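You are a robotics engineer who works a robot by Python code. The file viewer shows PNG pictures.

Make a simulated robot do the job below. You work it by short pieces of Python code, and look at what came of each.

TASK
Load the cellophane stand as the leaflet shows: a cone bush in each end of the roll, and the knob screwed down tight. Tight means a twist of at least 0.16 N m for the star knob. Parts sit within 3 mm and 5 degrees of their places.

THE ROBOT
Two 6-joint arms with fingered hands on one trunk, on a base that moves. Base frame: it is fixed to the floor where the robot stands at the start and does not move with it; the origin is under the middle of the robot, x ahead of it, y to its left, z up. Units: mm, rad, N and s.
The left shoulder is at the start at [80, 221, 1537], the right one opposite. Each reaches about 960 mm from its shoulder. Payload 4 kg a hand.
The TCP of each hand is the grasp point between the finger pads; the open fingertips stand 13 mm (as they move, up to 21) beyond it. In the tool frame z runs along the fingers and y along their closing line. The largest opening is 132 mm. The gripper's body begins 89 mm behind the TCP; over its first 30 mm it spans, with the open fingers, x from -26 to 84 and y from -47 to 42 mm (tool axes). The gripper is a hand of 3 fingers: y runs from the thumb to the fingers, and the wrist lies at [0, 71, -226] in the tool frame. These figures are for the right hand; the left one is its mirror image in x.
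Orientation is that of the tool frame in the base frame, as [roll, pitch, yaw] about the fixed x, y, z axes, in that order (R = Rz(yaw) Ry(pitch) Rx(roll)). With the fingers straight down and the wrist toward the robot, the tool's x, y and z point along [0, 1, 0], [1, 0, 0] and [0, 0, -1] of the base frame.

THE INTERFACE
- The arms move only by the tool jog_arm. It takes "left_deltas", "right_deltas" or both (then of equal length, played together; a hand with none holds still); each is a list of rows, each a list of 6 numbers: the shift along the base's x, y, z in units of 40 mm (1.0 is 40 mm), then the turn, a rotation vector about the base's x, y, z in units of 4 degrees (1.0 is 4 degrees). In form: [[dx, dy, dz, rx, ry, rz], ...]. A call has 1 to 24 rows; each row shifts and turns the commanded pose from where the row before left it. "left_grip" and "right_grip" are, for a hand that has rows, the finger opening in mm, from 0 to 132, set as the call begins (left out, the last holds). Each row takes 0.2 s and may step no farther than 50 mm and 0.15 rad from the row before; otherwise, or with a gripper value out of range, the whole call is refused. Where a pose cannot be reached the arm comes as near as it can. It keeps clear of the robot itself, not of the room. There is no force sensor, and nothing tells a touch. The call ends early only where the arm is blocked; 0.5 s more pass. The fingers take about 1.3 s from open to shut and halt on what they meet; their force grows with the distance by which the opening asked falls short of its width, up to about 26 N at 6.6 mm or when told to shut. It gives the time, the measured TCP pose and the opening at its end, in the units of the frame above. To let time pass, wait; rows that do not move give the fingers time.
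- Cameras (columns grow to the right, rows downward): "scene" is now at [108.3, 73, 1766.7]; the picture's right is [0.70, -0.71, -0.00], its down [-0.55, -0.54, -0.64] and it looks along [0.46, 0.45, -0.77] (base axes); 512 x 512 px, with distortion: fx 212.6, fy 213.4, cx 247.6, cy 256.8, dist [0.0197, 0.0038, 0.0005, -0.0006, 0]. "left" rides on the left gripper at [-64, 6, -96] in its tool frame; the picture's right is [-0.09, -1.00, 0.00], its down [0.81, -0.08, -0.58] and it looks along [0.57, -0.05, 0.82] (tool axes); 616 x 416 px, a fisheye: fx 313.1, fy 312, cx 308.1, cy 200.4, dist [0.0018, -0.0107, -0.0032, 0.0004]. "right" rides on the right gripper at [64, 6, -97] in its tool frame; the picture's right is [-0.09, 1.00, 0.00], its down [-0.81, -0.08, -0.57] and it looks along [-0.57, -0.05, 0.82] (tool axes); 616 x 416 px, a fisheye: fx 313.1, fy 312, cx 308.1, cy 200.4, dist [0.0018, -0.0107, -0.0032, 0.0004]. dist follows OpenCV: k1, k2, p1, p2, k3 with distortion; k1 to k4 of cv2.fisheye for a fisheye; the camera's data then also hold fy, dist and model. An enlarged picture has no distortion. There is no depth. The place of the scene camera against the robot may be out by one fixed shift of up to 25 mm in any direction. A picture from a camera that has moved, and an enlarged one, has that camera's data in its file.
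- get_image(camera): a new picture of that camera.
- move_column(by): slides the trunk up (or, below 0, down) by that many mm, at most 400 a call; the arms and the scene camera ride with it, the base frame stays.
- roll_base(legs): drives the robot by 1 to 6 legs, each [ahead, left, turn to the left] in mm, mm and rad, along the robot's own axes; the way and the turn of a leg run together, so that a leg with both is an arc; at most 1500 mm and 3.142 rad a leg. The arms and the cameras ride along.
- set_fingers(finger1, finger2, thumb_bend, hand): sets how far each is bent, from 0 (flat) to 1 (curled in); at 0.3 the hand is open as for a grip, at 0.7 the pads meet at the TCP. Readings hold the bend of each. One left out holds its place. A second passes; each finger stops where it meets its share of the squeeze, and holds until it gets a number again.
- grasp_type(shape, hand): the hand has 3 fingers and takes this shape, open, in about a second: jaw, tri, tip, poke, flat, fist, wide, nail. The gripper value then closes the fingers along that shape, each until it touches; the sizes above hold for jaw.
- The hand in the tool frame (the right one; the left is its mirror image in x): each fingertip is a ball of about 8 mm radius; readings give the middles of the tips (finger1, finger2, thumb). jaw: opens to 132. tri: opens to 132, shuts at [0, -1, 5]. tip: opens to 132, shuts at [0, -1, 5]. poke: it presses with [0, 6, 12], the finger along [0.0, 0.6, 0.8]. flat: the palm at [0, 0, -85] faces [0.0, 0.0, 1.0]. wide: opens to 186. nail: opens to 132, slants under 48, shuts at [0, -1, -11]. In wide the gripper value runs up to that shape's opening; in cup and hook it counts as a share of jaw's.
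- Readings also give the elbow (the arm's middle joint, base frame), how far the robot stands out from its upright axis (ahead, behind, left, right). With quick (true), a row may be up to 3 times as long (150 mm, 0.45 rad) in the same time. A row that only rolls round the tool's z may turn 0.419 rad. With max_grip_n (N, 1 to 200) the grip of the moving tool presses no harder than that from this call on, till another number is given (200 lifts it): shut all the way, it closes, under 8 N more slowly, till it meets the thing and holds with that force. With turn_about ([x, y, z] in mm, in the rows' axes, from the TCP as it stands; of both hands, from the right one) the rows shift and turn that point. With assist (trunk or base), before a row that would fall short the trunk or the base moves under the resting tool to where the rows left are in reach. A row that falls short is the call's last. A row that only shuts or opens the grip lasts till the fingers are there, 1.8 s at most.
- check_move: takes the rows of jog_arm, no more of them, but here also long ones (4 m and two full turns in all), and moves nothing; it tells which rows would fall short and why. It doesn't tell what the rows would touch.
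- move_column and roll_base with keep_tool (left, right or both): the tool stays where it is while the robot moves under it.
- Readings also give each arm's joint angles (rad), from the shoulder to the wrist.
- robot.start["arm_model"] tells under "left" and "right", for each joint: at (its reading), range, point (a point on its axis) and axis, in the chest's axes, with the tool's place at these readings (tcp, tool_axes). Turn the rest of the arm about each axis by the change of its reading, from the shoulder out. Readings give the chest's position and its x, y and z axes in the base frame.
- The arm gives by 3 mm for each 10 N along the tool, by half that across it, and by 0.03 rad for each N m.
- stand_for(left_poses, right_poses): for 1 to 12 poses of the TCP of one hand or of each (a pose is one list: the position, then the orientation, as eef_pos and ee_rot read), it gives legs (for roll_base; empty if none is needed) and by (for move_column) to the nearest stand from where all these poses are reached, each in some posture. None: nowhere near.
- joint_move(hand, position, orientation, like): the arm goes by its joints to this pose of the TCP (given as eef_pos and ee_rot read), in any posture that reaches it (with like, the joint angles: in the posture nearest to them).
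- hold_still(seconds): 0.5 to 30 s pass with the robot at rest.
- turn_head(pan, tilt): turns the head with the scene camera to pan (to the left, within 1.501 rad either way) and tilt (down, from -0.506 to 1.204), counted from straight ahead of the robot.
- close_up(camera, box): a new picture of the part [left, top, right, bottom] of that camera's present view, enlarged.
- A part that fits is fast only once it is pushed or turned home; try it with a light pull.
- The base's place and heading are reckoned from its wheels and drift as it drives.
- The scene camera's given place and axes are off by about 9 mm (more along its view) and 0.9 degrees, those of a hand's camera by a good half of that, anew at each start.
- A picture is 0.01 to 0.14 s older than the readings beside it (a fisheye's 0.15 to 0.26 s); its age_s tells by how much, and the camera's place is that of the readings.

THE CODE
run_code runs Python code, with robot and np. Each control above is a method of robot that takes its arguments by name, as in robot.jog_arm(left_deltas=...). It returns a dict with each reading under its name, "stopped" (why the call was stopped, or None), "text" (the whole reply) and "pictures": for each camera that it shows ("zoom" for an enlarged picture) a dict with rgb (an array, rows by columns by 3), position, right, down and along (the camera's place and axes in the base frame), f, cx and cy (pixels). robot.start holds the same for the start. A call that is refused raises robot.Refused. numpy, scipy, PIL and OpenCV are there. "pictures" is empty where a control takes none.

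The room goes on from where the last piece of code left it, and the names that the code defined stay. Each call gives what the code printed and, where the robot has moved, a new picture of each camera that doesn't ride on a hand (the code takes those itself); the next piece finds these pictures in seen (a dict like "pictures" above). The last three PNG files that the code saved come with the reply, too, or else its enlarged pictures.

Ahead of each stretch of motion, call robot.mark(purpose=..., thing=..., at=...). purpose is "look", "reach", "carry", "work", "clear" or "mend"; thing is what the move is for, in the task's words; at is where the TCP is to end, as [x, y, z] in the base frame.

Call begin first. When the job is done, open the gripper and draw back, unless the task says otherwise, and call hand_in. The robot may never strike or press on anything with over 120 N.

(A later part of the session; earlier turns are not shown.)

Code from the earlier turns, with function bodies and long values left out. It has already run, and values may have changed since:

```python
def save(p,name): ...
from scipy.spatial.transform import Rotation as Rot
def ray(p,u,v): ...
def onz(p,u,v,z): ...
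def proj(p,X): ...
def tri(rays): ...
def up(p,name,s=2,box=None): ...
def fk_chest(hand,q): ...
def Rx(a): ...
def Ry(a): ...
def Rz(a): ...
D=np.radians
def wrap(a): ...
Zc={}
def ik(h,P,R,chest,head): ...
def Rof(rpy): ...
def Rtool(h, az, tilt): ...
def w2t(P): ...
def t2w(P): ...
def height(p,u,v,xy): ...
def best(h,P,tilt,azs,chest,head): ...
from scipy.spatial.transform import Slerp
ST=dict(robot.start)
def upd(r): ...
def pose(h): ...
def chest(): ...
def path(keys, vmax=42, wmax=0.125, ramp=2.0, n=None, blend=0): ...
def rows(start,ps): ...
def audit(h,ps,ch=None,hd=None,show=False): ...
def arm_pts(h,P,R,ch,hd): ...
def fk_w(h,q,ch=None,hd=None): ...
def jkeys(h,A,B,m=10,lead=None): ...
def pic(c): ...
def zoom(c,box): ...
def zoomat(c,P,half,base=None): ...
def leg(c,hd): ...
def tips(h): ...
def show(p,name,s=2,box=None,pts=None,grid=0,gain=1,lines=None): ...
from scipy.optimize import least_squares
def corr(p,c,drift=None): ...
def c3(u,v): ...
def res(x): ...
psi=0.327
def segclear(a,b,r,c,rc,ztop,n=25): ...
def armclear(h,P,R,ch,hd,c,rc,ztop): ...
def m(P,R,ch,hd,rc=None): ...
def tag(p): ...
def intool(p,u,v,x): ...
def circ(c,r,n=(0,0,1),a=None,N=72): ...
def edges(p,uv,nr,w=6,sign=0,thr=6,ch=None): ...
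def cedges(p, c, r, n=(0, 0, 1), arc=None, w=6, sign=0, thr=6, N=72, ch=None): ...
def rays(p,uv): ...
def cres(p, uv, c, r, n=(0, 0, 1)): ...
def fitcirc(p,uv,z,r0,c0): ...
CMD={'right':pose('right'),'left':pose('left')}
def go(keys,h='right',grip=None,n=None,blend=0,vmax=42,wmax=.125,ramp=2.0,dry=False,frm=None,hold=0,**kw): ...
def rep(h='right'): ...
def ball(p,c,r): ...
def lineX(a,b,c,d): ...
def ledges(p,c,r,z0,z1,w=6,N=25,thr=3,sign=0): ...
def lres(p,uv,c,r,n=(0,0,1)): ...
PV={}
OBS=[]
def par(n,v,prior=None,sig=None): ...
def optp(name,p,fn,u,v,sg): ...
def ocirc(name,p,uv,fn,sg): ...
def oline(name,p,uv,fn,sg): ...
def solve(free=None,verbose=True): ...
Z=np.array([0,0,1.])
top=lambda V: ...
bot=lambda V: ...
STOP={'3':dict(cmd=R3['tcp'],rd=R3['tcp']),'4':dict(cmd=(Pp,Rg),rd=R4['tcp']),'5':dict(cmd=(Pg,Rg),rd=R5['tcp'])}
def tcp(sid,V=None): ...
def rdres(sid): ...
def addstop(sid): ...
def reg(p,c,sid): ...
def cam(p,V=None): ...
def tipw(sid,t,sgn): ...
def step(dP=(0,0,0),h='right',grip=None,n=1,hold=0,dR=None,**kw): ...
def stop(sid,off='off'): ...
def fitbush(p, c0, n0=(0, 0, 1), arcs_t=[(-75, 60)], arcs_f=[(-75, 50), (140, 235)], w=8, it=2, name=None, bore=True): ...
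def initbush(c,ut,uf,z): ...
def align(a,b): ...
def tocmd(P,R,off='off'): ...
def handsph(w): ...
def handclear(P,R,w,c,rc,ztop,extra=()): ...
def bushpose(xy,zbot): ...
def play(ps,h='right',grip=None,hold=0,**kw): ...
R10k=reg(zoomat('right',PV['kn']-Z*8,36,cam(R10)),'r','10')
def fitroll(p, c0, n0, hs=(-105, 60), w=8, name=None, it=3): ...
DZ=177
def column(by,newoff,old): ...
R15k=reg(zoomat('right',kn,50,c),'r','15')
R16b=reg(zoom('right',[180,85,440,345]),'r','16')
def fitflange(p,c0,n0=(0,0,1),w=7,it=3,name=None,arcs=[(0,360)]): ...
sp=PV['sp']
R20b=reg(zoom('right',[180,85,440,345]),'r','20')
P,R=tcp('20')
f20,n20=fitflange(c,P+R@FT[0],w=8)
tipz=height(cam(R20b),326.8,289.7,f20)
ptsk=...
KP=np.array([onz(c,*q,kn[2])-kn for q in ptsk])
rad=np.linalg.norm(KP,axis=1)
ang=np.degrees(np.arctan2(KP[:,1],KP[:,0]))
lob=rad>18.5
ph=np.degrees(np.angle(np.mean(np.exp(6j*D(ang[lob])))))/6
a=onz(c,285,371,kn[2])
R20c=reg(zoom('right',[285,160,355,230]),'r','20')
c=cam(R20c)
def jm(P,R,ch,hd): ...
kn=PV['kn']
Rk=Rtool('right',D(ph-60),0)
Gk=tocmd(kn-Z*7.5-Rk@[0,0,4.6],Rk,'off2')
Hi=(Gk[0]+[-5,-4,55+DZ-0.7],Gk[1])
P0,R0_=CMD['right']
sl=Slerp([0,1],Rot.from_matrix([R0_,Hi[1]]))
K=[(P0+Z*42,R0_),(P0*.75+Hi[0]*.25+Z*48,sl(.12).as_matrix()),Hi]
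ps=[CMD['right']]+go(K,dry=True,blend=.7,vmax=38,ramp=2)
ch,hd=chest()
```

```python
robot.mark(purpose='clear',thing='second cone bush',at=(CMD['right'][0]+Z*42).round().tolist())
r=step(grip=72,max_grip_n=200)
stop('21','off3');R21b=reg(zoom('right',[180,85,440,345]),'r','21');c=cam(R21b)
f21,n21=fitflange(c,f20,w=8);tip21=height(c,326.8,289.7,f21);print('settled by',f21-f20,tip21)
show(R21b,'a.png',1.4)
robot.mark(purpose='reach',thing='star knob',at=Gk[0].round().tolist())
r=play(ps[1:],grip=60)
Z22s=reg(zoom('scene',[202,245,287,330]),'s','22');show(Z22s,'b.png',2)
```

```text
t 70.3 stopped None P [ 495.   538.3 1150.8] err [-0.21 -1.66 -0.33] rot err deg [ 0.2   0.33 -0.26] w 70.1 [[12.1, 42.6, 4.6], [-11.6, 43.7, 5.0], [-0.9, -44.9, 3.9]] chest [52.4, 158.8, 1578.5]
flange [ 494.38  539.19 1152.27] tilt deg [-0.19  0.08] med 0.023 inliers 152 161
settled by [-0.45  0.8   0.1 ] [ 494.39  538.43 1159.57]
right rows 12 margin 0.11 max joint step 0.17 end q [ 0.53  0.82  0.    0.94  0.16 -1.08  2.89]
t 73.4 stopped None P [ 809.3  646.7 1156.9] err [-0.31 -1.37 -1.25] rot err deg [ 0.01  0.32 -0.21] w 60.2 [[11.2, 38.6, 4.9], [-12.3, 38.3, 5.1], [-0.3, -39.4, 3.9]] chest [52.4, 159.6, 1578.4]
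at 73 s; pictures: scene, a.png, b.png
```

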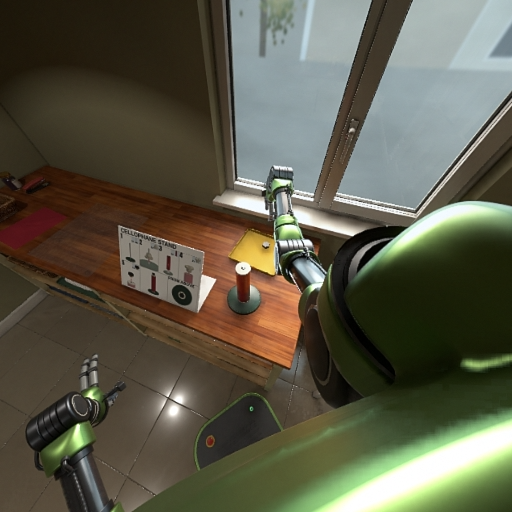

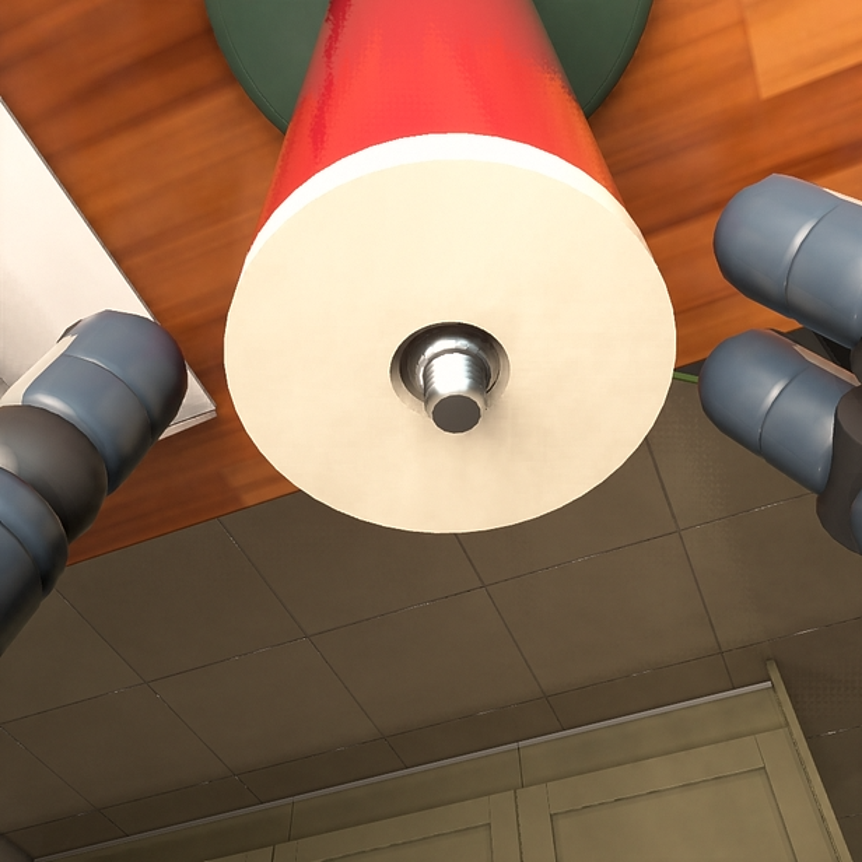

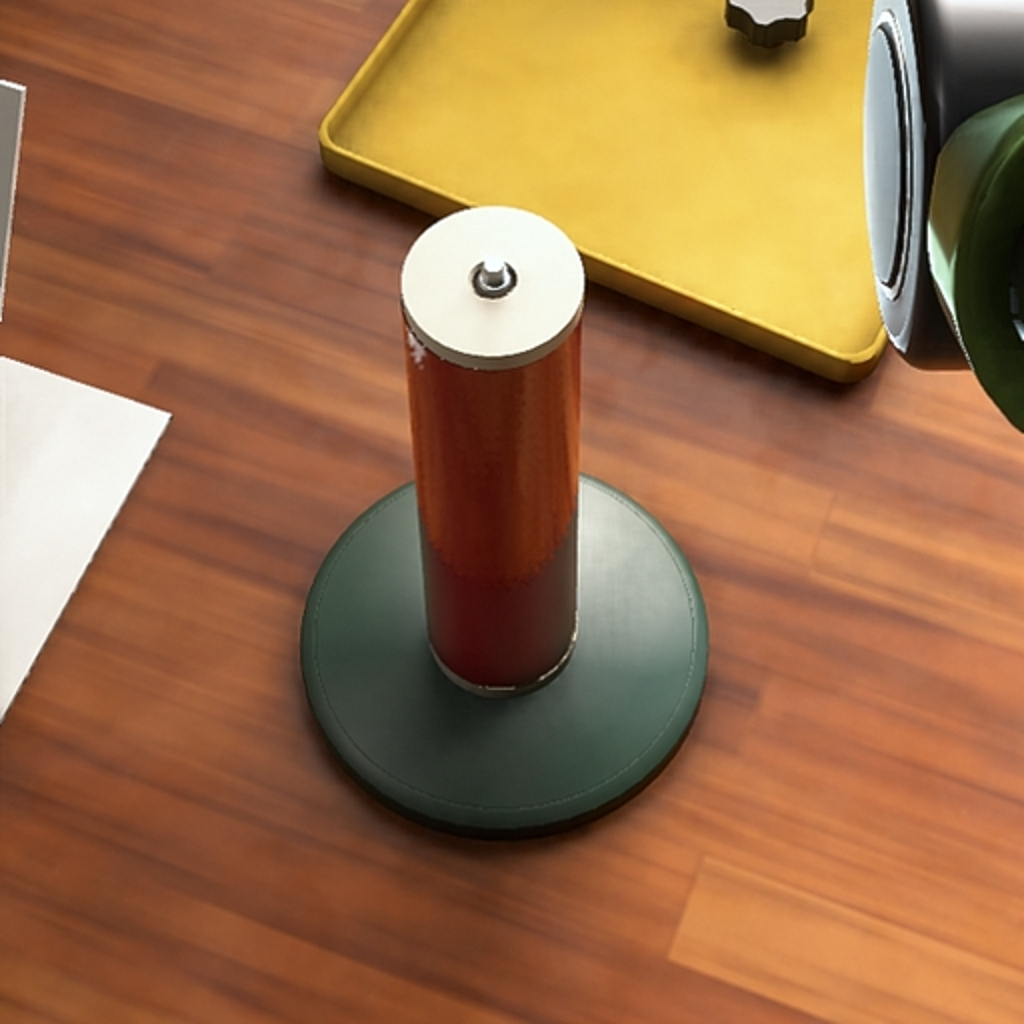

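```python
ch,hd=chest();a=arm_pts('right',*CMD['right'],ch,hd);c=cam(Z22s)
o,d=ray(c,432,110);hw=np.linalg.norm(np.cross(a[3]-o,d));print('elbow half width',hw,'elbow',w2t(a[3]),'dist to spindle',np.linalg.norm((a[3]-bot(PV))[:2]))
ax=(a[5]-a[1])[:2];ax/=np.linalg.norm(ax);print('arm plane to spindle',abs(np.cross(ax,(bot(PV)-a[1])[:2])))
# knob outline model
def kpoly(c,phi,n=(0,0,1),dr=0,depth=0):
    n=np.array(n,float);n/=np.linalg.norm(n);e1=np.array([1.,0,0])-n*n[0];e1/=np.linalg.norm(e1);e2=np.cross(n,e1)
    A=np.concatenate([phi+D(60*k+np.array([-7.2,7.2,22.5,37.5])) for k in range(6)]);Rr_=np.tile(KD,6)+dr
    return np.array(c)-n*depth+Rr_[:,None]*(np.outer(np.cos(A),e1)+np.outer(np.sin(A),e2))
KD=np.array([20.85,20.85,17.25,17.25])
if abs(np.cross(ax,(bot(PV)-a[1])[:2]))-hw-29>25:
    column(-DZ,'off4','off3');OBS.append(('lk24',lambda V:(V['off4']-V['off2'])/[.3,.3,.5,.0005,.0005,.0005]));PV['off4']=PV['off2'].copy()
    stop('23','off4');R23=reg(pic('right'),'r','23');R23k=reg(zoomat('right',kn,60,cam(R23)),'r','23');c=cam(R23k)
    show(R23k,'a.png',1.6,grid=50,lines=[proj(c,kpoly(kn,D(ph))),proj(c,kpoly(kn,D(ph),depth=15))]);show(R23,'b.png',1.4)
```

```text
elbow half width 57.81372640102665 elbow [ 167.53  100.67 1351.66] dist to spindle 175.27358946014502
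arm plane to spindle 142.46890294636316
column -177 travel -177.0 chest [   0.9    0.3 -176.3] None
t 76.2 stopped None P [810.3 646.7 980.8] err [ 0.69 -1.37 -0.35] rot err deg [ 0.11  0.25 -0.16] w 60.2 [[11.2, 38.6, 4.9], [-12.3, 38.3, 5.1], [-0.3, -39.4, 3.9]] chest [53.3, 159.9, 1402.1]
at 76 s; pictures: scene, a.png, b.png
```

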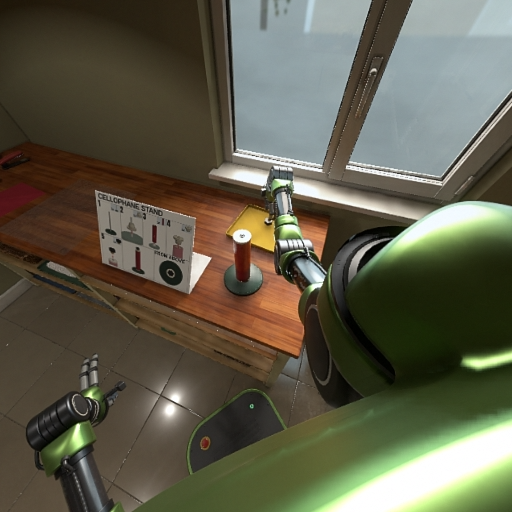

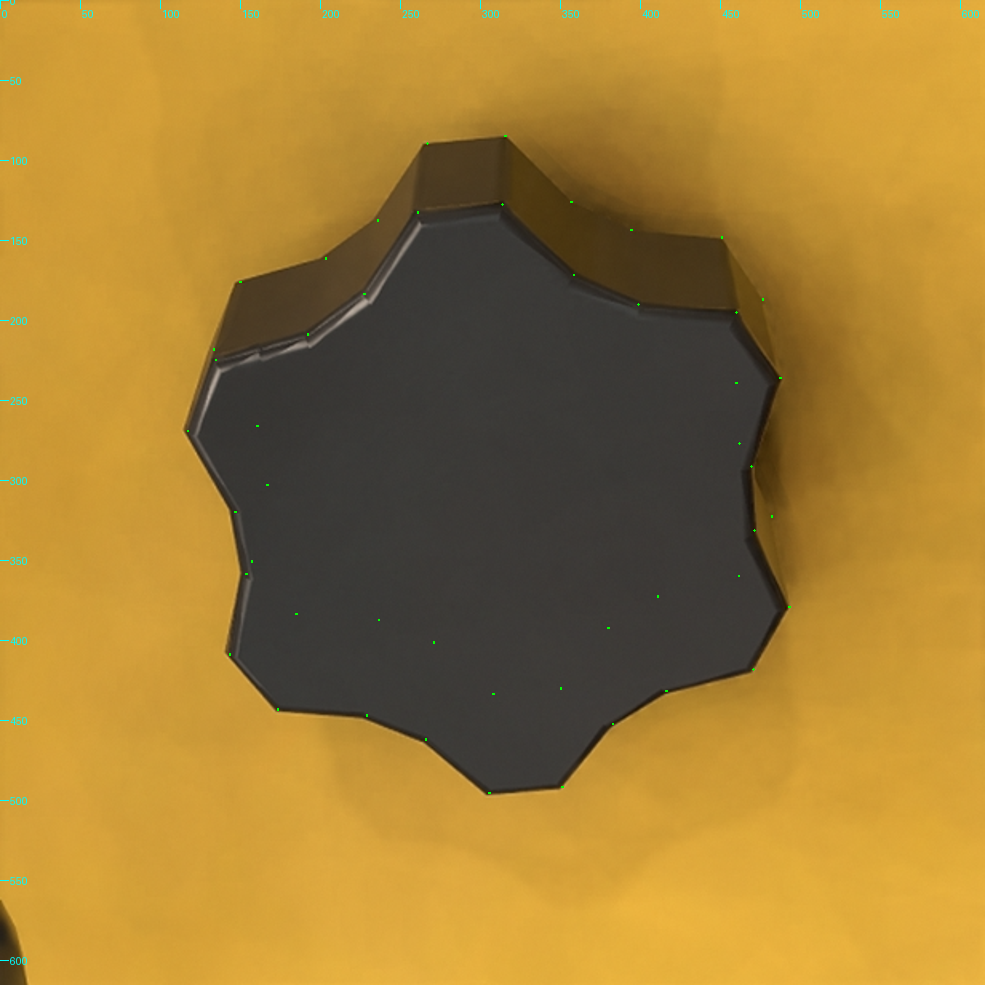

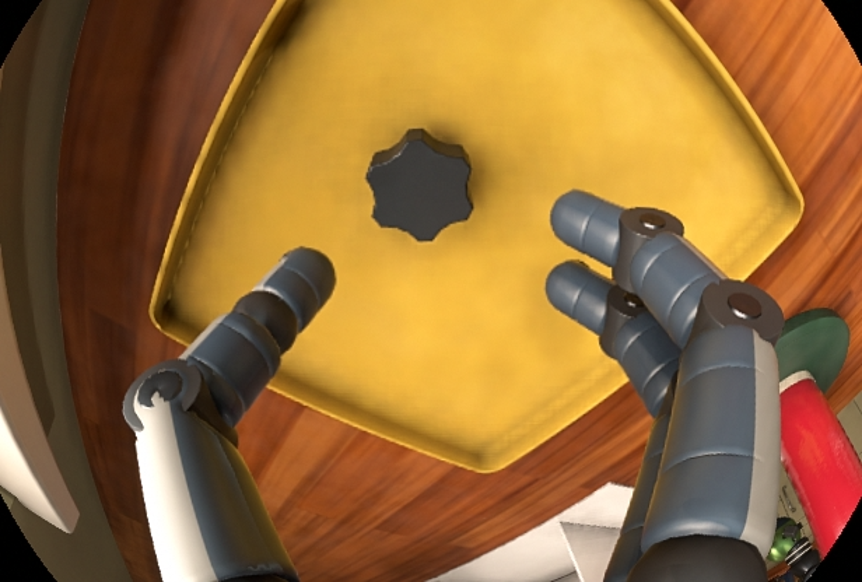

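```python
KS=np.array([20.9,17.3,7.2,22.5,15.]) # lobe r, notch r, lobe half angle, notch angle, depth
def kverts(x,S=None):
    S=KS if S is None else S
    n=np.r_[x[4:6],1];n/=np.linalg.norm(n);e1=np.array([1.,0,0])-n*n[0];e1/=np.linalg.norm(e1);e2=np.cross(n,e1)
    A=np.concatenate([x[3]+D(60*k+np.array([-S[2],S[2],S[3],60-S[3]])) for k in range(6)]);r_=np.tile([S[0],S[0],S[1],S[1]],6)
    T=x[:3]+r_[:,None]*(np.outer(np.cos(A),e1)+np.outer(np.sin(A),e2));return T,T-n*S[4],n
def kedges(p,x,w,thr=4):
    T,B,n=kverts(x);E=[]
    for i in range(24):
        j=(i+1)%24;out=np.cross(T[j]-T[i],n);out/=np.linalg.norm(out);v=p['position']-(T[i]+T[j])/2;fc=out@v/np.linalg.norm(v)
        if abs(fc)<.04: continue
        lv=int(fc>0);V=(T,B)[lv];uv=proj(p,[V[i]+t*(V[j]-V[i]) for t in(.25,.42,.58,.75)]);tg=uv[-1]-uv[0];tg/=np.linalg.norm(tg);nr=np.array([tg[1],-tg[0]])
        if nr@(proj(p,(V[i]+V[j])/2+out)[0]-uv.mean(0))<0: nr=-nr
        for q in edges(p,uv,np.tile(nr,(4,1)),w,1,thr): E.append((i,lv,*q))
    return np.array(E).reshape(-1,4)
def kres(p,E,x,S=None):
    T,B,n=kverts(x,S);V=np.stack([T,B]);i=E[:,0].astype(int);l=E[:,1].astype(int);a=V[l,i];b=V[l,(i+1)%24]
    o,d=rays(p,E[:,2:]);m_=np.cross(b-a,d);m_/=np.linalg.norm(m_,axis=1)[:,None];return np.sum(m_*(a-o),1)
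def fitknob(p,x0,w=10,it=3,free=(0,1,2,3,4,5),name=None,quiet=False,thr=3):
    x=np.array(x0,float);free=list(free)
    for k in range(it):
        E=kedges(p,x,w,thr)
        def f(y):
            z=x.copy();z[free]=y;return kres(p,E,z)
        s=least_squares(f,x[free],loss='cauchy',f_scale=.3 if k==0 else .08,x_scale=np.array([1,1,1,.05,.05,.05])[free]);x[free]=s.x;w=max(3,w/2)
    ok=np.abs(s.fun)<.2
    if name: show(p,name,1.5,lines=[E[ok,2:]],pts=proj(p,[x[:3]]))
    if not quiet: print('knob',x[:3],'phi %.1f'%np.degrees(x[3]),'tilt',np.degrees(x[4:]),'med %.3f'%np.median(np.abs(s.fun)),'in',int(ok.sum()),len(E))
    return x
c=cam(R23k);x=fitknob(c,np.r_[kn,D(ph),0,0],free=(0,1,3),w=8)
E=kedges(c,x,4);c2=cam(R16b);x2=fitknob(c2,x,free=(0,1,2,3),w=8);E2=kedges(c2,x2,3)
s=least_squares(lambda y:np.r_[kres(c,E,np.r_[y[:2],kn[2],y[2],0,0],y[3:8]),kres(c2,E2,np.r_[y[8:12],0,0],y[3:8])],np.r_[x[[0,1,3]],KS,x2[:4]],loss='cauchy',f_scale=.08);KS=s.x[3:8];print(KS,s.x[8:11])
xk=fitknob(c,x,free=(0,1,3));fitknob(c,xk)
P,R=tcp('23');Pc,Rc=CMD['right'];Rk=Rtool('right',xk[3]-D(60),0)
Gk=(Pc+(xk[:3]-Z*7.3-Rk@[0,0,4.6]-P),Rk@R.T@Rc)
r=go([(Gk[0]+Z*25,Gk[1]),Gk],vmax=20,ramp=1.6,grip=52,blend=.5)
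stop('24','off4');R24k=reg(zoom('right',[220,110,410,300]),'r','24');P,R=tcp('24')
x24=fitknob(cam(R24k),xk,name='a.png');print('in tool',R.T@(x24[:3]-P))
```

```text
knob [813.94 652.11 930.25] phi 24.0 tilt [0. 0.] med 0.080 in 81 83
knob [814.38 651.51 930.66] phi 24.0 tilt [0. 0.] med 0.035 in 76 84
[20.95 17.47  7.32 22.31 14.87] [814.11 651.71 930.37]
knob [814.   652.11 930.25] phi 24.1 tilt [0. 0.] med 0.018 in 82 83
knob [813.99 652.12 930.24] phi 24.1 tilt [-0.02  0.07] med 0.017 in 82 83
right rows 5 margin 0.11 max joint step 0.06 end q [ 0.53  0.85  0.    0.74  0.18 -0.91  2.86]
t 78.2 stopped None P [813.2 652.1 927.2] err [-1.5  -0.12  0.15] rot err deg [ 0.01  0.32 -0.  ] w 51.9 [[11.9, 32.7, 4.4], [-11.8, 34.2, 5.8], [0.4, -35.1, 4.1]] chest [53.5, 160.0, 1402.1]
knob [813.99 652.32 931.51] phi 23.8 tilt [ 0.   -0.19] med 0.024 in 84 85
in tool [-0.13 -0.17 -3.96]
at 78 s; pictures: scene, a.png
```

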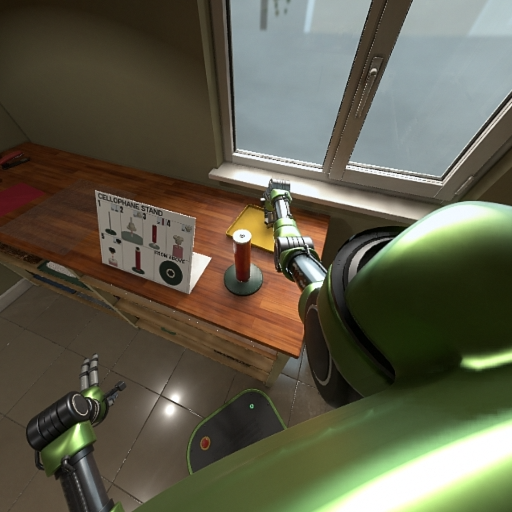

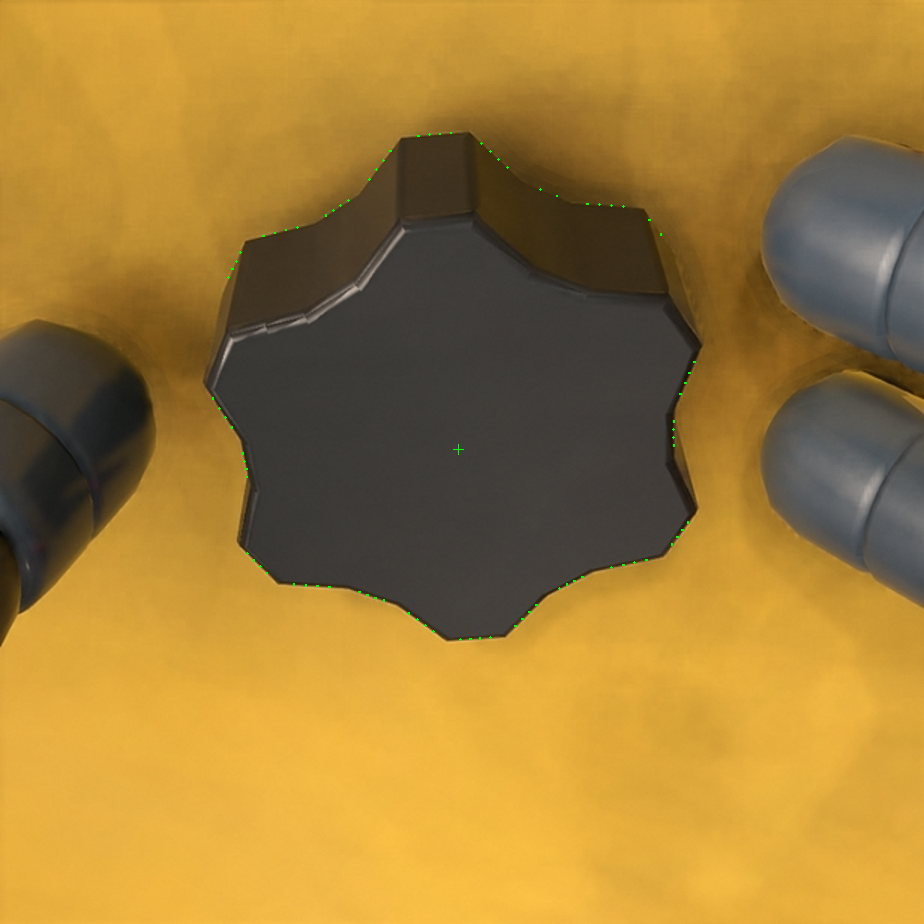

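```python
r=step(grip=0,max_grip_n=12)
stop('25','off4');R25k=reg(zoom('right',[220,110,410,300]),'r','25');P,R=tcp('25')
x25=fitknob(cam(R25k),x24,name='a.png');print('in tool',R.T@(x25[:3]-P))
def ktool(x,P,R):
    n=np.r_[x[4:6],1];n/=np.linalg.norm(n);return R.T@(x[:3]-P),R.T@n,x[3]-np.arctan2(R[1,0],R[0,0])
def kworld(K,P,R):
    n=R@K[1];return np.r_[P+R@K[0],K[2]+np.arctan2(R[1,0],R[0,0]),n[0]/n[2],n[1]/n[2]]
KT=ktool(x25,P,R)
if np.degrees(np.linalg.norm(x25[4:]))<3 and 28<ST['right_gripper_width']<40:
    robot.mark(purpose='carry',thing='star knob onto the threaded tip',at=[494,538,1180])
    r=go([(CMD['right'][0]+[-5,-4,62],CMD['right'][1])],vmax=22,ramp=1.8)
    stop('26','off4');R26k=reg(zoom('right',[220,110,410,300]),'r','26');P,R=tcp('26')
    x26=fitknob(cam(R26k),kworld(KT,P,R),name='b.png');KT=ktool(x26,P,R);print(KT)
```

```text
t 79.7 stopped None P [813.2 652.2 927.2] err [-1.5  -0.02  0.15] rot err deg [ 0.01  0.32 -0.  ] w 33.7 [[12.3, 25.0, 4.9], [-11.8, 24.1, 4.8], [0.2, -25.4, 3.1]] chest [53.5, 160.1, 1402.1]
knob [813.77 650.39 931.83] phi 23.3 tilt [-0.2  -1.05] med 0.022 in 77 79
in tool [ 0.82  1.53 -4.28]
right rows 5 margin 0.10 max joint step 0.06 end q [ 0.53  0.82  0.    0.97  0.16 -1.11  2.9 ]
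t 81.3 stopped None P [808.2 648.  989.3] err [-1.5  -0.22  0.25] rot err deg [ 0.11  0.25 -0.  ] w 33.8 [[12.3, 25.0, 4.9], [-11.8, 24.1, 4.8], [0.2, -25.4, 3.1]] chest [53.6, 160.1, 1402.1]
knob [808.76 646.37 993.88] phi 23.3 tilt [-0.27 -0.99] med 0.020 in 79 79
(array([ 0.82,  1.54, -4.33]), array([ 0.01,  0.02, -1.  ]), np.float64(1.033061417668513))
at 81 s; pictures: scene, a.png, b.png
```

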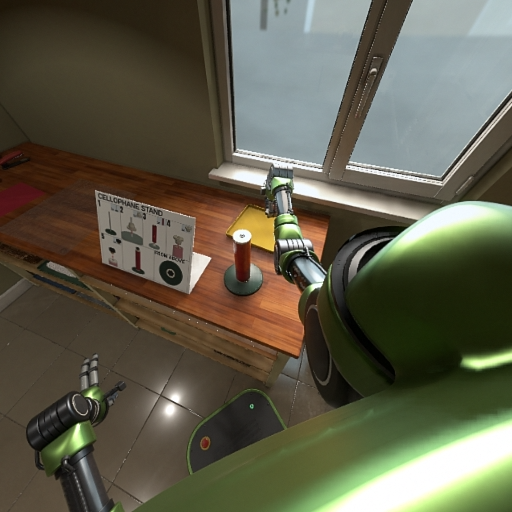

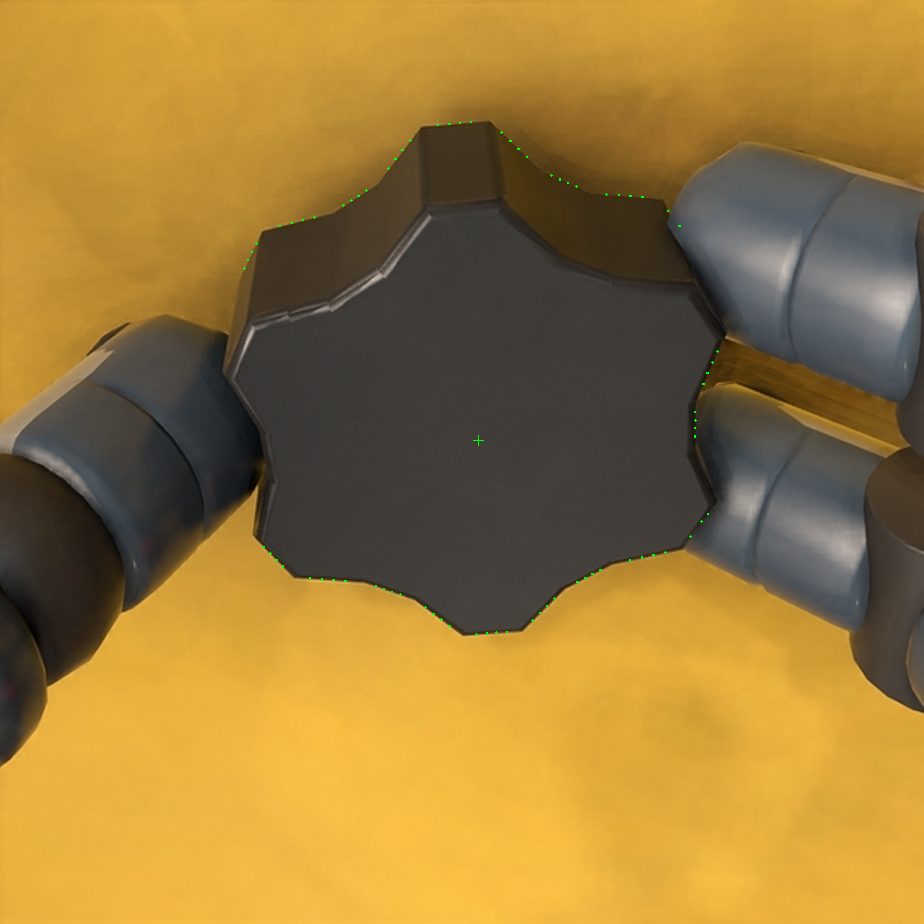

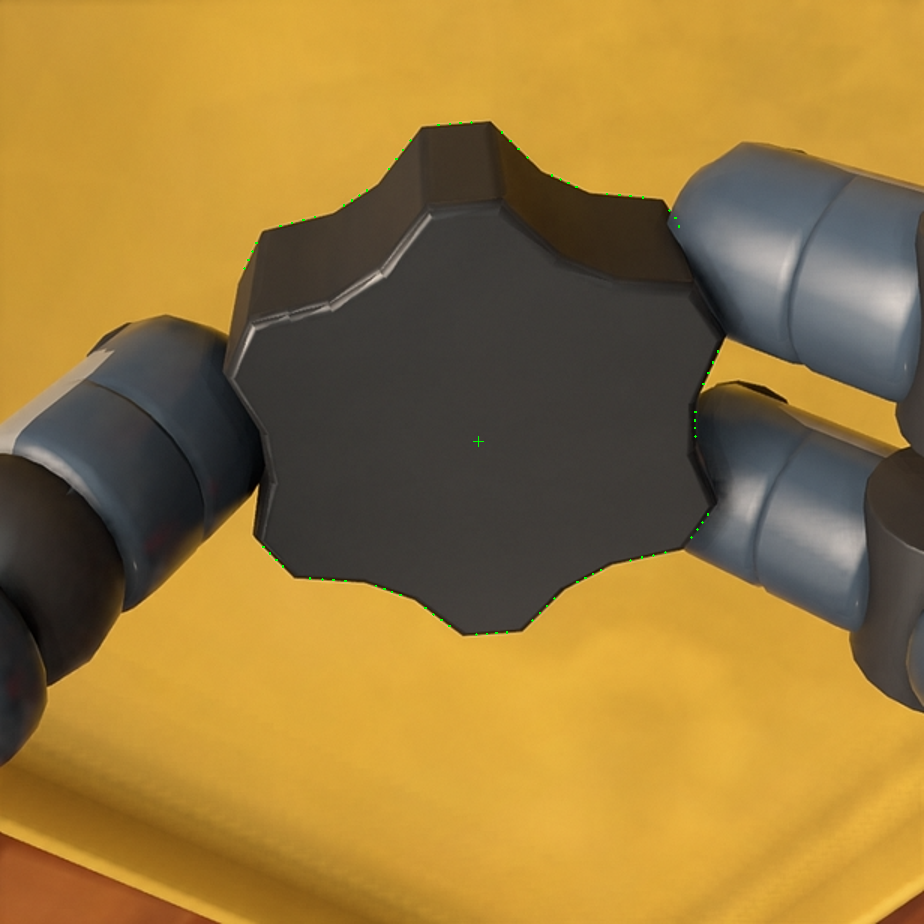

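```python
ax0=np.array([494.4,538.5]);ch,hd=chest();sh=(ch+Rz(hd)@Zc['right']['sh'])[:2];u_=np.array([np.cos(hd),np.sin(hd)])
from scipy.optimize import brentq
dback=brentq(lambda d:np.linalg.norm(sh-d*u_-ax0)-634,0,400);print(dback,ST['trunk travel left (down, up)'])
column(184,'off5','off4')
b0=np.array(ST['robot x, y, heading'])
r=upd(robot.roll_base(legs=[[-float(dback),0,0]]));print(r['text'])
b1_=np.array(ST['robot x, y, heading']);dh=b1_[2]-b0[2]
for h in CMD:
    P,R=CMD[h];CMD[h]=(np.r_[b1_[:2],0]+Rz(dh)@(P-np.r_[b0[:2],0]),Rz(dh)@R)
rep()
# from here on the frame has drifted: freeze the calibration, start a fresh fit
OBS_old=list(OBS);OBS[:]=[]
par('off6',np.r_[Rz(dh)@PV['off'][:3],PV['off'][3:]],sig=[.8,.8,.8,.002,.002,.002])
stop('27','off6');S27=pic('scene');SC=dict(position=S27['position'],right=S27['right'],down=S27['down'],along=S27['along']);reg(S27,'s','27')
R27=reg(pic('right'),'r','27');Z27s=reg(zoomat('scene',[*ax0,1100],43,cam(S27)),'s','27')
FL=np.r_[ax0,1152.2];c=cam(Z27s)
show(Z27s,'a.png',2,grid=50,lines=[proj(c,circ(FL,28.9)),proj(c,circ([*ax0,914],80))]);show(R27,'b.png',1.5,pts=proj(cam(R27),[FL]))
```

```text
208.37840283621048 [-654.0, 186.0]
column 184 travel 184.0 chest [  0.2  -0.4 181.6] None
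t 84.2 stopped None P [ 809.3  648.6 1172.6] err [-0.4   0.38 -0.45] rot err deg [ 0.01  0.32 -0.  ] w 33.8 [[12.3, 25.0, 4.9], [-11.8, 24.1, 4.8], [0.2, -25.4, 3.1]] chest [53.8, 159.7, 1583.7]
time_s: 86.6
left_eef_pos: [-116.6, 456.7, 1050.8]
left_ee_rot: [2.293, 0.0, 2.826]
left_gripper_width: 131.7
left_shape: jaw
left_bend: [0.3, 0.3, 0.3]
left_fingertips: [[-12.2, 73.7, 4.3], [12.2, 74.2, 4.7], [-0.1, -74.6, 4.2]]
left_joint angles: [0.14, -0.387, 0.0, 2.155, 0.021, -1.616, -0.14]
left_elbow: [-213.5, 0.8, 1223.7]
right_eef_pos: [745.2, 456.2, 1172.7]
right_ee_rot: [-3.141, 0.001, -0.622]
right_gripper_width: 33.2
right_shape: jaw
right_bend: [0.6, 0.61, 0.6]
right_fingertips: [[12.3, 25.0, 4.9], [-12.5, 22.3, 4.9], [-0.8, -25.2, 3.7]]
right_joint angles: [0.534, 0.813, 0.0, 1.002, 0.161, -1.131, 2.901]
right_elbow: [449.5, 168.1, 1352.2]
trunk travel left (down, up): [-837.0, 3.0]
robot x, y, heading: [-9.5, -37.7, 1.258]
stands out: [769.0, 290.0, 300.0, 655.0]
chest position: [-8.1, -35.6, 1583.4]
chest axes: [[0.3051, 0.9523, -0.0029], [-0.9523, 0.3051, 0.001], [0.0018, 0.0025, 1.0]]
head pan, tilt: [-0.55, 0.902]
t 86.6 stopped None P [ 745.2  456.2 1172.7] err [-6.57  5.26 -0.35] rot err deg [0.01 0.11 0.28] w 33.2 [[12.3, 25.0, 4.9], [-12.5, 22.3, 4.9], [-0.8, -25.2, 3.7]] chest [-8.1, -35.6, 1583.4]
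at 87 s; pictures: scene, a.png, b.png
```

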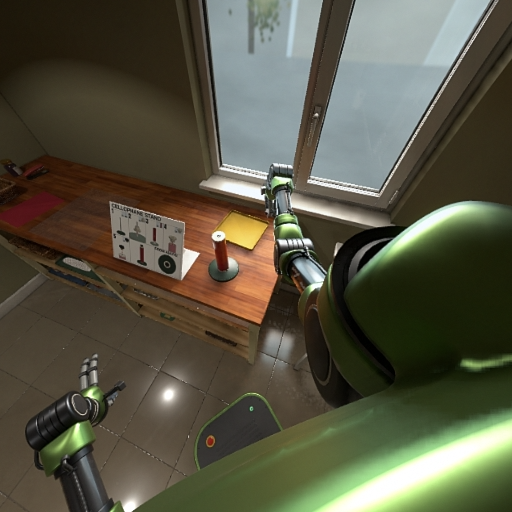

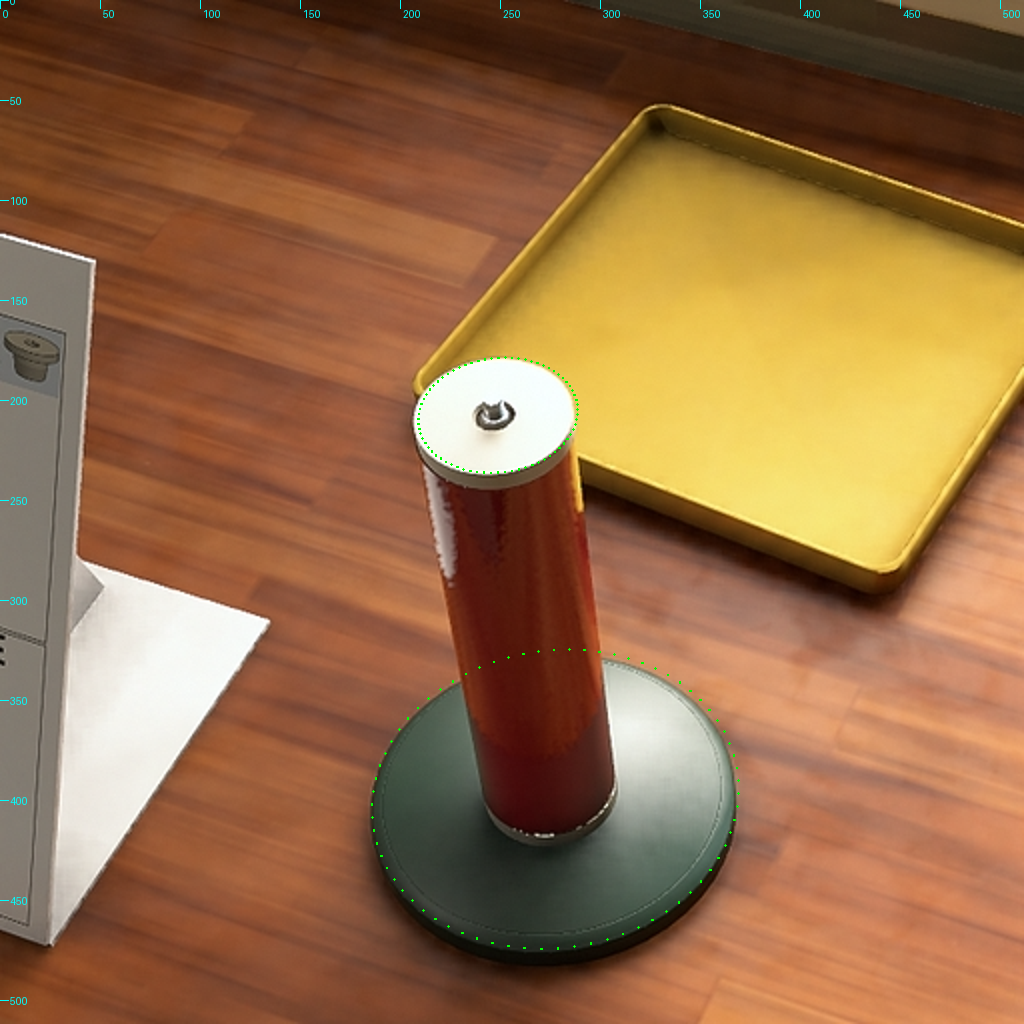

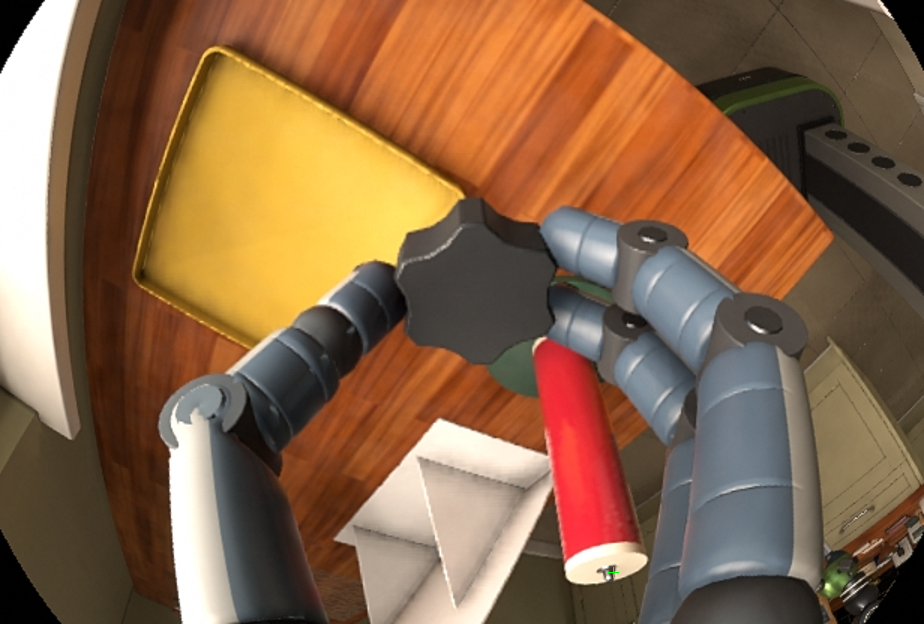

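```python
def chest():
    a=np.array(ST['chest axes']);return np.array(ST['chest position'],float),float(np.arctan2(a[1,0],a[0,0]))
CMD['right']=(pose('right')[0]+[.6,.3,.3],Rz(-dh+.0024)@CMD['right'][1]);CMD['left']=pose('left')
STOP['27']['cmd']=CMD['right'];rep()
def fitknob2(p,x0,name=None,span=16,**kw):
    bst=None
    for d in np.arange(-span,span+.1,4.):
        x=np.array(x0,float);x[3]+=D(d)
        try: x=fitknob(p,x,w=10,it=3,quiet=True,**kw)
        except Exception: continue
        E=kedges(p,x,3,3);sc=(np.abs(kres(p,E,x))<.1).sum()
        if bst is None or sc>bst[0]: bst=(sc,x)
    return fitknob(p,bst[1],w=3,it=1,name=name,**kw)
R27k=reg(zoom('right',[220,110,410,300]),'r','27');P,R=tcp('27')
x27=fitknob2(cam(R27k),kworld(KT,P,R),name='a.png');KT2=ktool(x27,P,R);print(KT2,np.degrees(KT2[2]-KT[2]))
```

```text
t 86.6 stopped None P [ 745.2  456.2 1172.7] err [-0.6 -0.3 -0.3] rot err deg [ 0.01  0.11 -0.03] w 33.2 [[12.3, 25.0, 4.9], [-12.5, 22.3, 4.9], [-0.8, -25.2, 3.7]] chest [-8.1, -35.6, 1583.4]
knob [ 745.16  454.86 1177.1 ] phi 23.6 tilt [-0.   -0.51] med 0.029 in 74 76
(array([ 0.85,  1.2 , -4.31]), array([ 0.01,  0.01, -1.  ]), np.float64(1.0349983743768778)) 0.1109794444888617
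at 87 s; pictures: a.png
```

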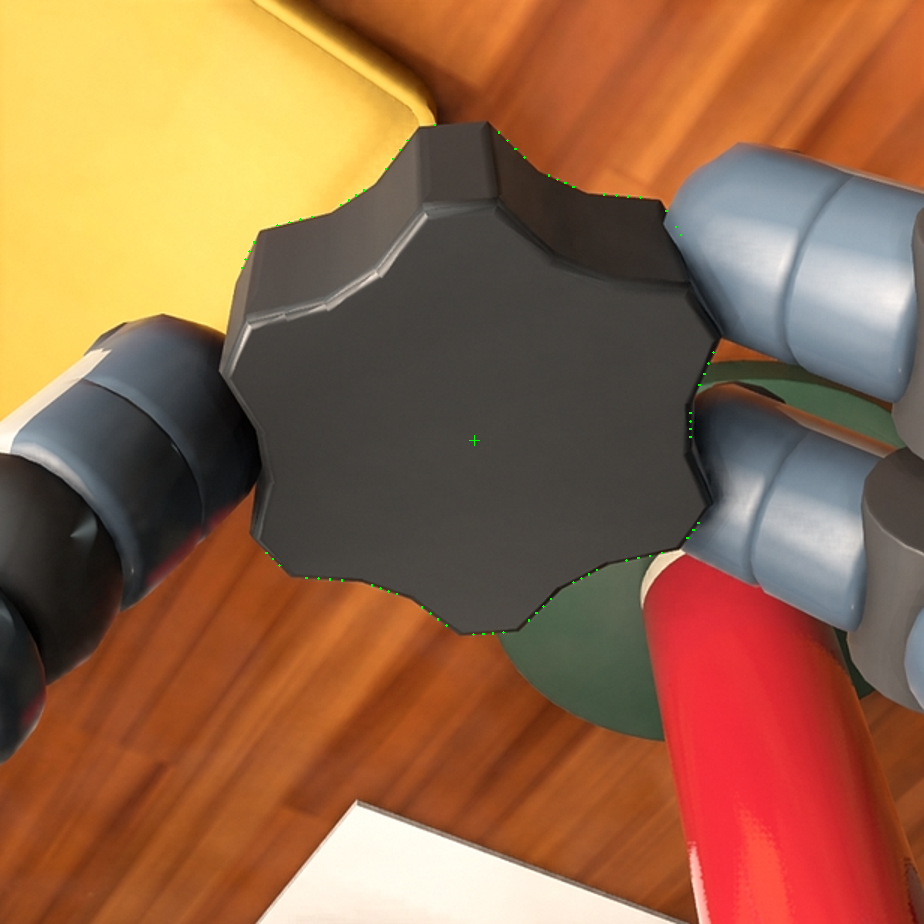

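```python
KT=KT2;AX=np.array([493.2,538.3]);ZF=1152.2;ZTIP=1160.1;KH=26.3
ch,hd=chest();sh=(ch+Rz(hd)@Zc['right']['sh'])[:2];a0=np.arctan2(*(AX-sh)[::-1]);print('dist',np.linalg.norm(AX-sh),np.degrees(a0))
for z in(1202,1190,1180,1174):
    print(z,[(a,(lambda o:None if o is None else (round(o[1],2),round(o[2],2),round(o[0][3],2)))(jm([*AX,z],Rtool('right',a0+D(a),0),ch,hd))) for a in(-80,-76,0,6,10,14,18)])
def Rknob(az,K=None):
    K=K or KT;R=Rtool('right',a0+D(az),0);return align(R@K[1],Z)@R
Rs=Rknob(4);ap=(CMD['right'][0][:2]-AX);ap/=np.linalg.norm(ap)
A=tocmd(np.r_[AX+ap*36,ZTIP+19+KH]-Rs@KT[0],Rs,'off6');P0,R0_=CMD['right'];sl=Slerp([0,1],Rot.from_matrix([R0_,A[1]]))
K=[(P0*.55+A[0]*.45+Z*14,sl(.5).as_matrix()),A]
ps=go(K,dry=True,blend=1,vmax=36,ramp=2.5);ex=[(np.array([0,0,8.]),21)]
print([round(min(handclear(P,R,34,AX,29,1153,ex),handclear(P,R,34,AX,4,ZTIP,ex))) for P,R in ps])
```

```text
dist 992.0441536183409 45.91913332677108
1202 [(-80, None), (-76, None), (0, None), (6, None), (10, None), (14, None), (18, None)]
1190 [(-80, None), (-76, None), (0, None), (6, None), (10, None), (14, None), (18, None)]
1180 [(-80, None), (-76, None), (0, None), (6, None), (10, None), (14, None), (18, None)]
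1174 [(-80, None), (-76, None), (0, None), (6, None), (10, None), (14, None), (18, None)]
  out of reach [ 741.6   457.86 1174.14]
  out of reach [ 731.81  461.03 1176.79]
  out of reach [ 716.42  466.02 1180.96]
  out of reach [ 701.04  471.   1185.13]
  out of reach [ 685.65  475.99 1189.3 ]
  out of reach [ 670.26  480.97 1193.47]
  out of reach [ 654.49  486.08 1197.2 ]
  out of reach [ 637.4   491.62 1199.41]
  out of reach [ 618.97  497.59 1200.1 ]
  out of reach [ 600.17  503.69 1200.34]
  out of reach [ 581.36  509.78 1200.58]
  out of reach [ 562.56  515.87 1200.83]
  out of reach [ 543.75  521.97 1201.07]
  out of reach [ 531.78  525.84 1201.22]
  out of reach [ 526.65  527.51 1201.29]
right rows 15 margin -9.00 max joint step 0.00 end q None
[206, 198, 185, 170, 155, 139, 124, 107, 89, 71, 54, 38, 26, 21, 20]
at 87 s; pictures: scene
```

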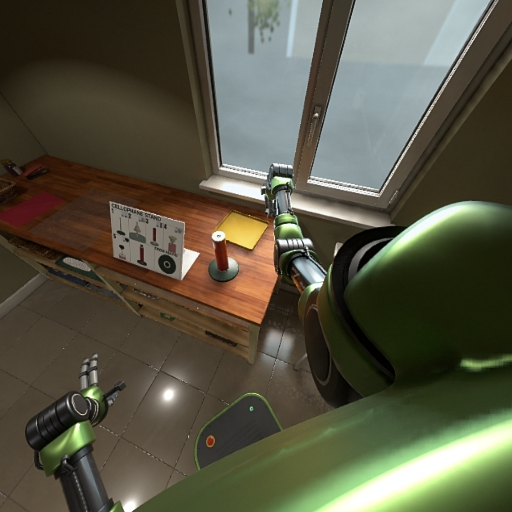

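```python
def chest():
    a=np.array(ST['chest axes']);return np.array(ST['chest position'],float),float(np.arctan2(a[0,1],a[0,0]))
ch,hd=chest();sh=(ch+Rz(hd)@Zc['right']['sh'])[:2];a0=np.arctan2(*(AX-sh)[::-1]);print('dist',np.linalg.norm(AX-sh),np.degrees(a0))
for z in(1202,1190,1180,1174):
    print(z,[(a,(lambda o:None if o is None else tuple(round(float(v),2) for v in(o[1],o[2],o[0][3])))(jm([*AX,z],Rtool('right',a0+D(a),0),ch,hd))) for a in(-80,-76,0,6,10,14,18)])
Rs=Rknob(4)
A=tocmd(np.r_[AX+ap*36,ZTIP+19+KH]-Rs@KT[0],Rs,'off6');P0,R0_=CMD['right'];sl=Slerp([0,1],Rot.from_matrix([R0_,A[1]]))
K=[(P0*.55+A[0]*.45+Z*14,sl(.5).as_matrix()),A]
ps=go(K,dry=True,blend=1,vmax=36,ramp=2.5)
if ps: print([round(min(handclear(P,R,34,AX,29,1153,ex),handclear(P,R,34,AX,4,ZTIP,ex))) for P,R in ps])
```

```text
dist 630.0889230005262 64.9291102177771
1202 [(-80, (0.63, 0.04, 1.48)), (-76, (0.62, 0.11, 1.47)), (0, (0.12, 1.3, 1.09)), (6, (0.07, 1.39, 1.04)), (10, (0.04, 1.45, 1.01)), (14, (0.0, 1.52, 0.97)), (18, (-0.03, 1.58, 0.94))]
1190 [(-80, (0.65, 0.04, 1.46)), (-76, (0.64, 0.11, 1.46)), (0, (0.14, 1.32, 1.07)), (6, (0.09, 1.41, 1.02)), (10, (0.06, 1.47, 0.99)), (14, (0.03, 1.54, 0.95)), (18, (-0.0, 1.61, 0.92))]
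1180 [(-80, (0.68, 0.04, 1.45)), (-76, (0.67, 0.11, 1.44)), (0, (0.16, 1.34, 1.05)), (6, (0.11, 1.43, 1.0)), (10, (0.08, 1.49, 0.97)), (14, (0.04, 1.56, 0.93)), (18, (0.01, 1.62, 0.9))]
1174 [(-80, (0.69, 0.04, 1.44)), (-76, (0.68, 0.12, 1.43)), (0, (0.17, 1.35, 1.04)), (6, (0.12, 1.44, 0.99)), (10, (0.09, 1.5, 0.96)), (14, (0.06, 1.57, 0.92)), (18, (0.03, 1.63, 0.88))]
right rows 18 margin 0.07 max joint step 0.11 end q [ 0.29  0.85  0.    1.01  0.73 -1.93  1.58]
[207, 201, 191, 179, 166, 154, 141, 129, 116, 101, 85, 69, 55, 43, 33, 24, 21, 20]
at 87 s; pictures: scene
```

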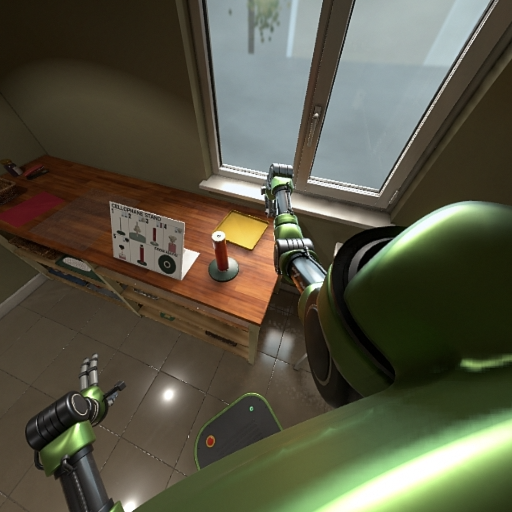

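```python
r=play(ps)
stop('28','off6');R28=reg(pic('right'),'r','28');R28k=reg(zoom('right',[220,110,410,300]),'r','28');P,R=tcp('28')
x28=fitknob2(cam(R28k),kworld(KT,P,R),span=4);KT=ktool(x28,P,R);print(KT)
R28f=reg(zoomat('right',[*AX,ZF],75,cam(R28)),'r','28');c=cam(R28f)
show(R28f,'a.png',1.6,grid=50,lines=[proj(c,circ([*AX,ZF],28.95)),proj(c,circ([*AX,ZTIP],3))]);show(R28,'b.png',1.4)
```

```text
right rows 18 margin 0.07 max joint step 0.11 end q [ 0.29  0.85  0.    1.01  0.73 -1.93  1.58]
t 90.7 stopped None P [ 526.   525.5 1201. ] err [-0.69 -1.54 -0.29] rot err deg [-0.21  0.04  0.22] w 33.2 [[12.3, 25.0, 4.9], [-12.5, 22.3, 4.9], [-0.8, -25.2, 3.7]] chest [-8.8, -35.9, 1583.9]
knob [ 527.35  527.16 1205.45] phi 128.4 tilt [-0.61 -0.74] med 0.025 in 74 80
(array([ 0.76,  1.12, -4.36]), array([-0.01,  0.  , -1.  ]), np.float64(1.037877640987209))
at 91 s; pictures: scene, a.png, b.png
```

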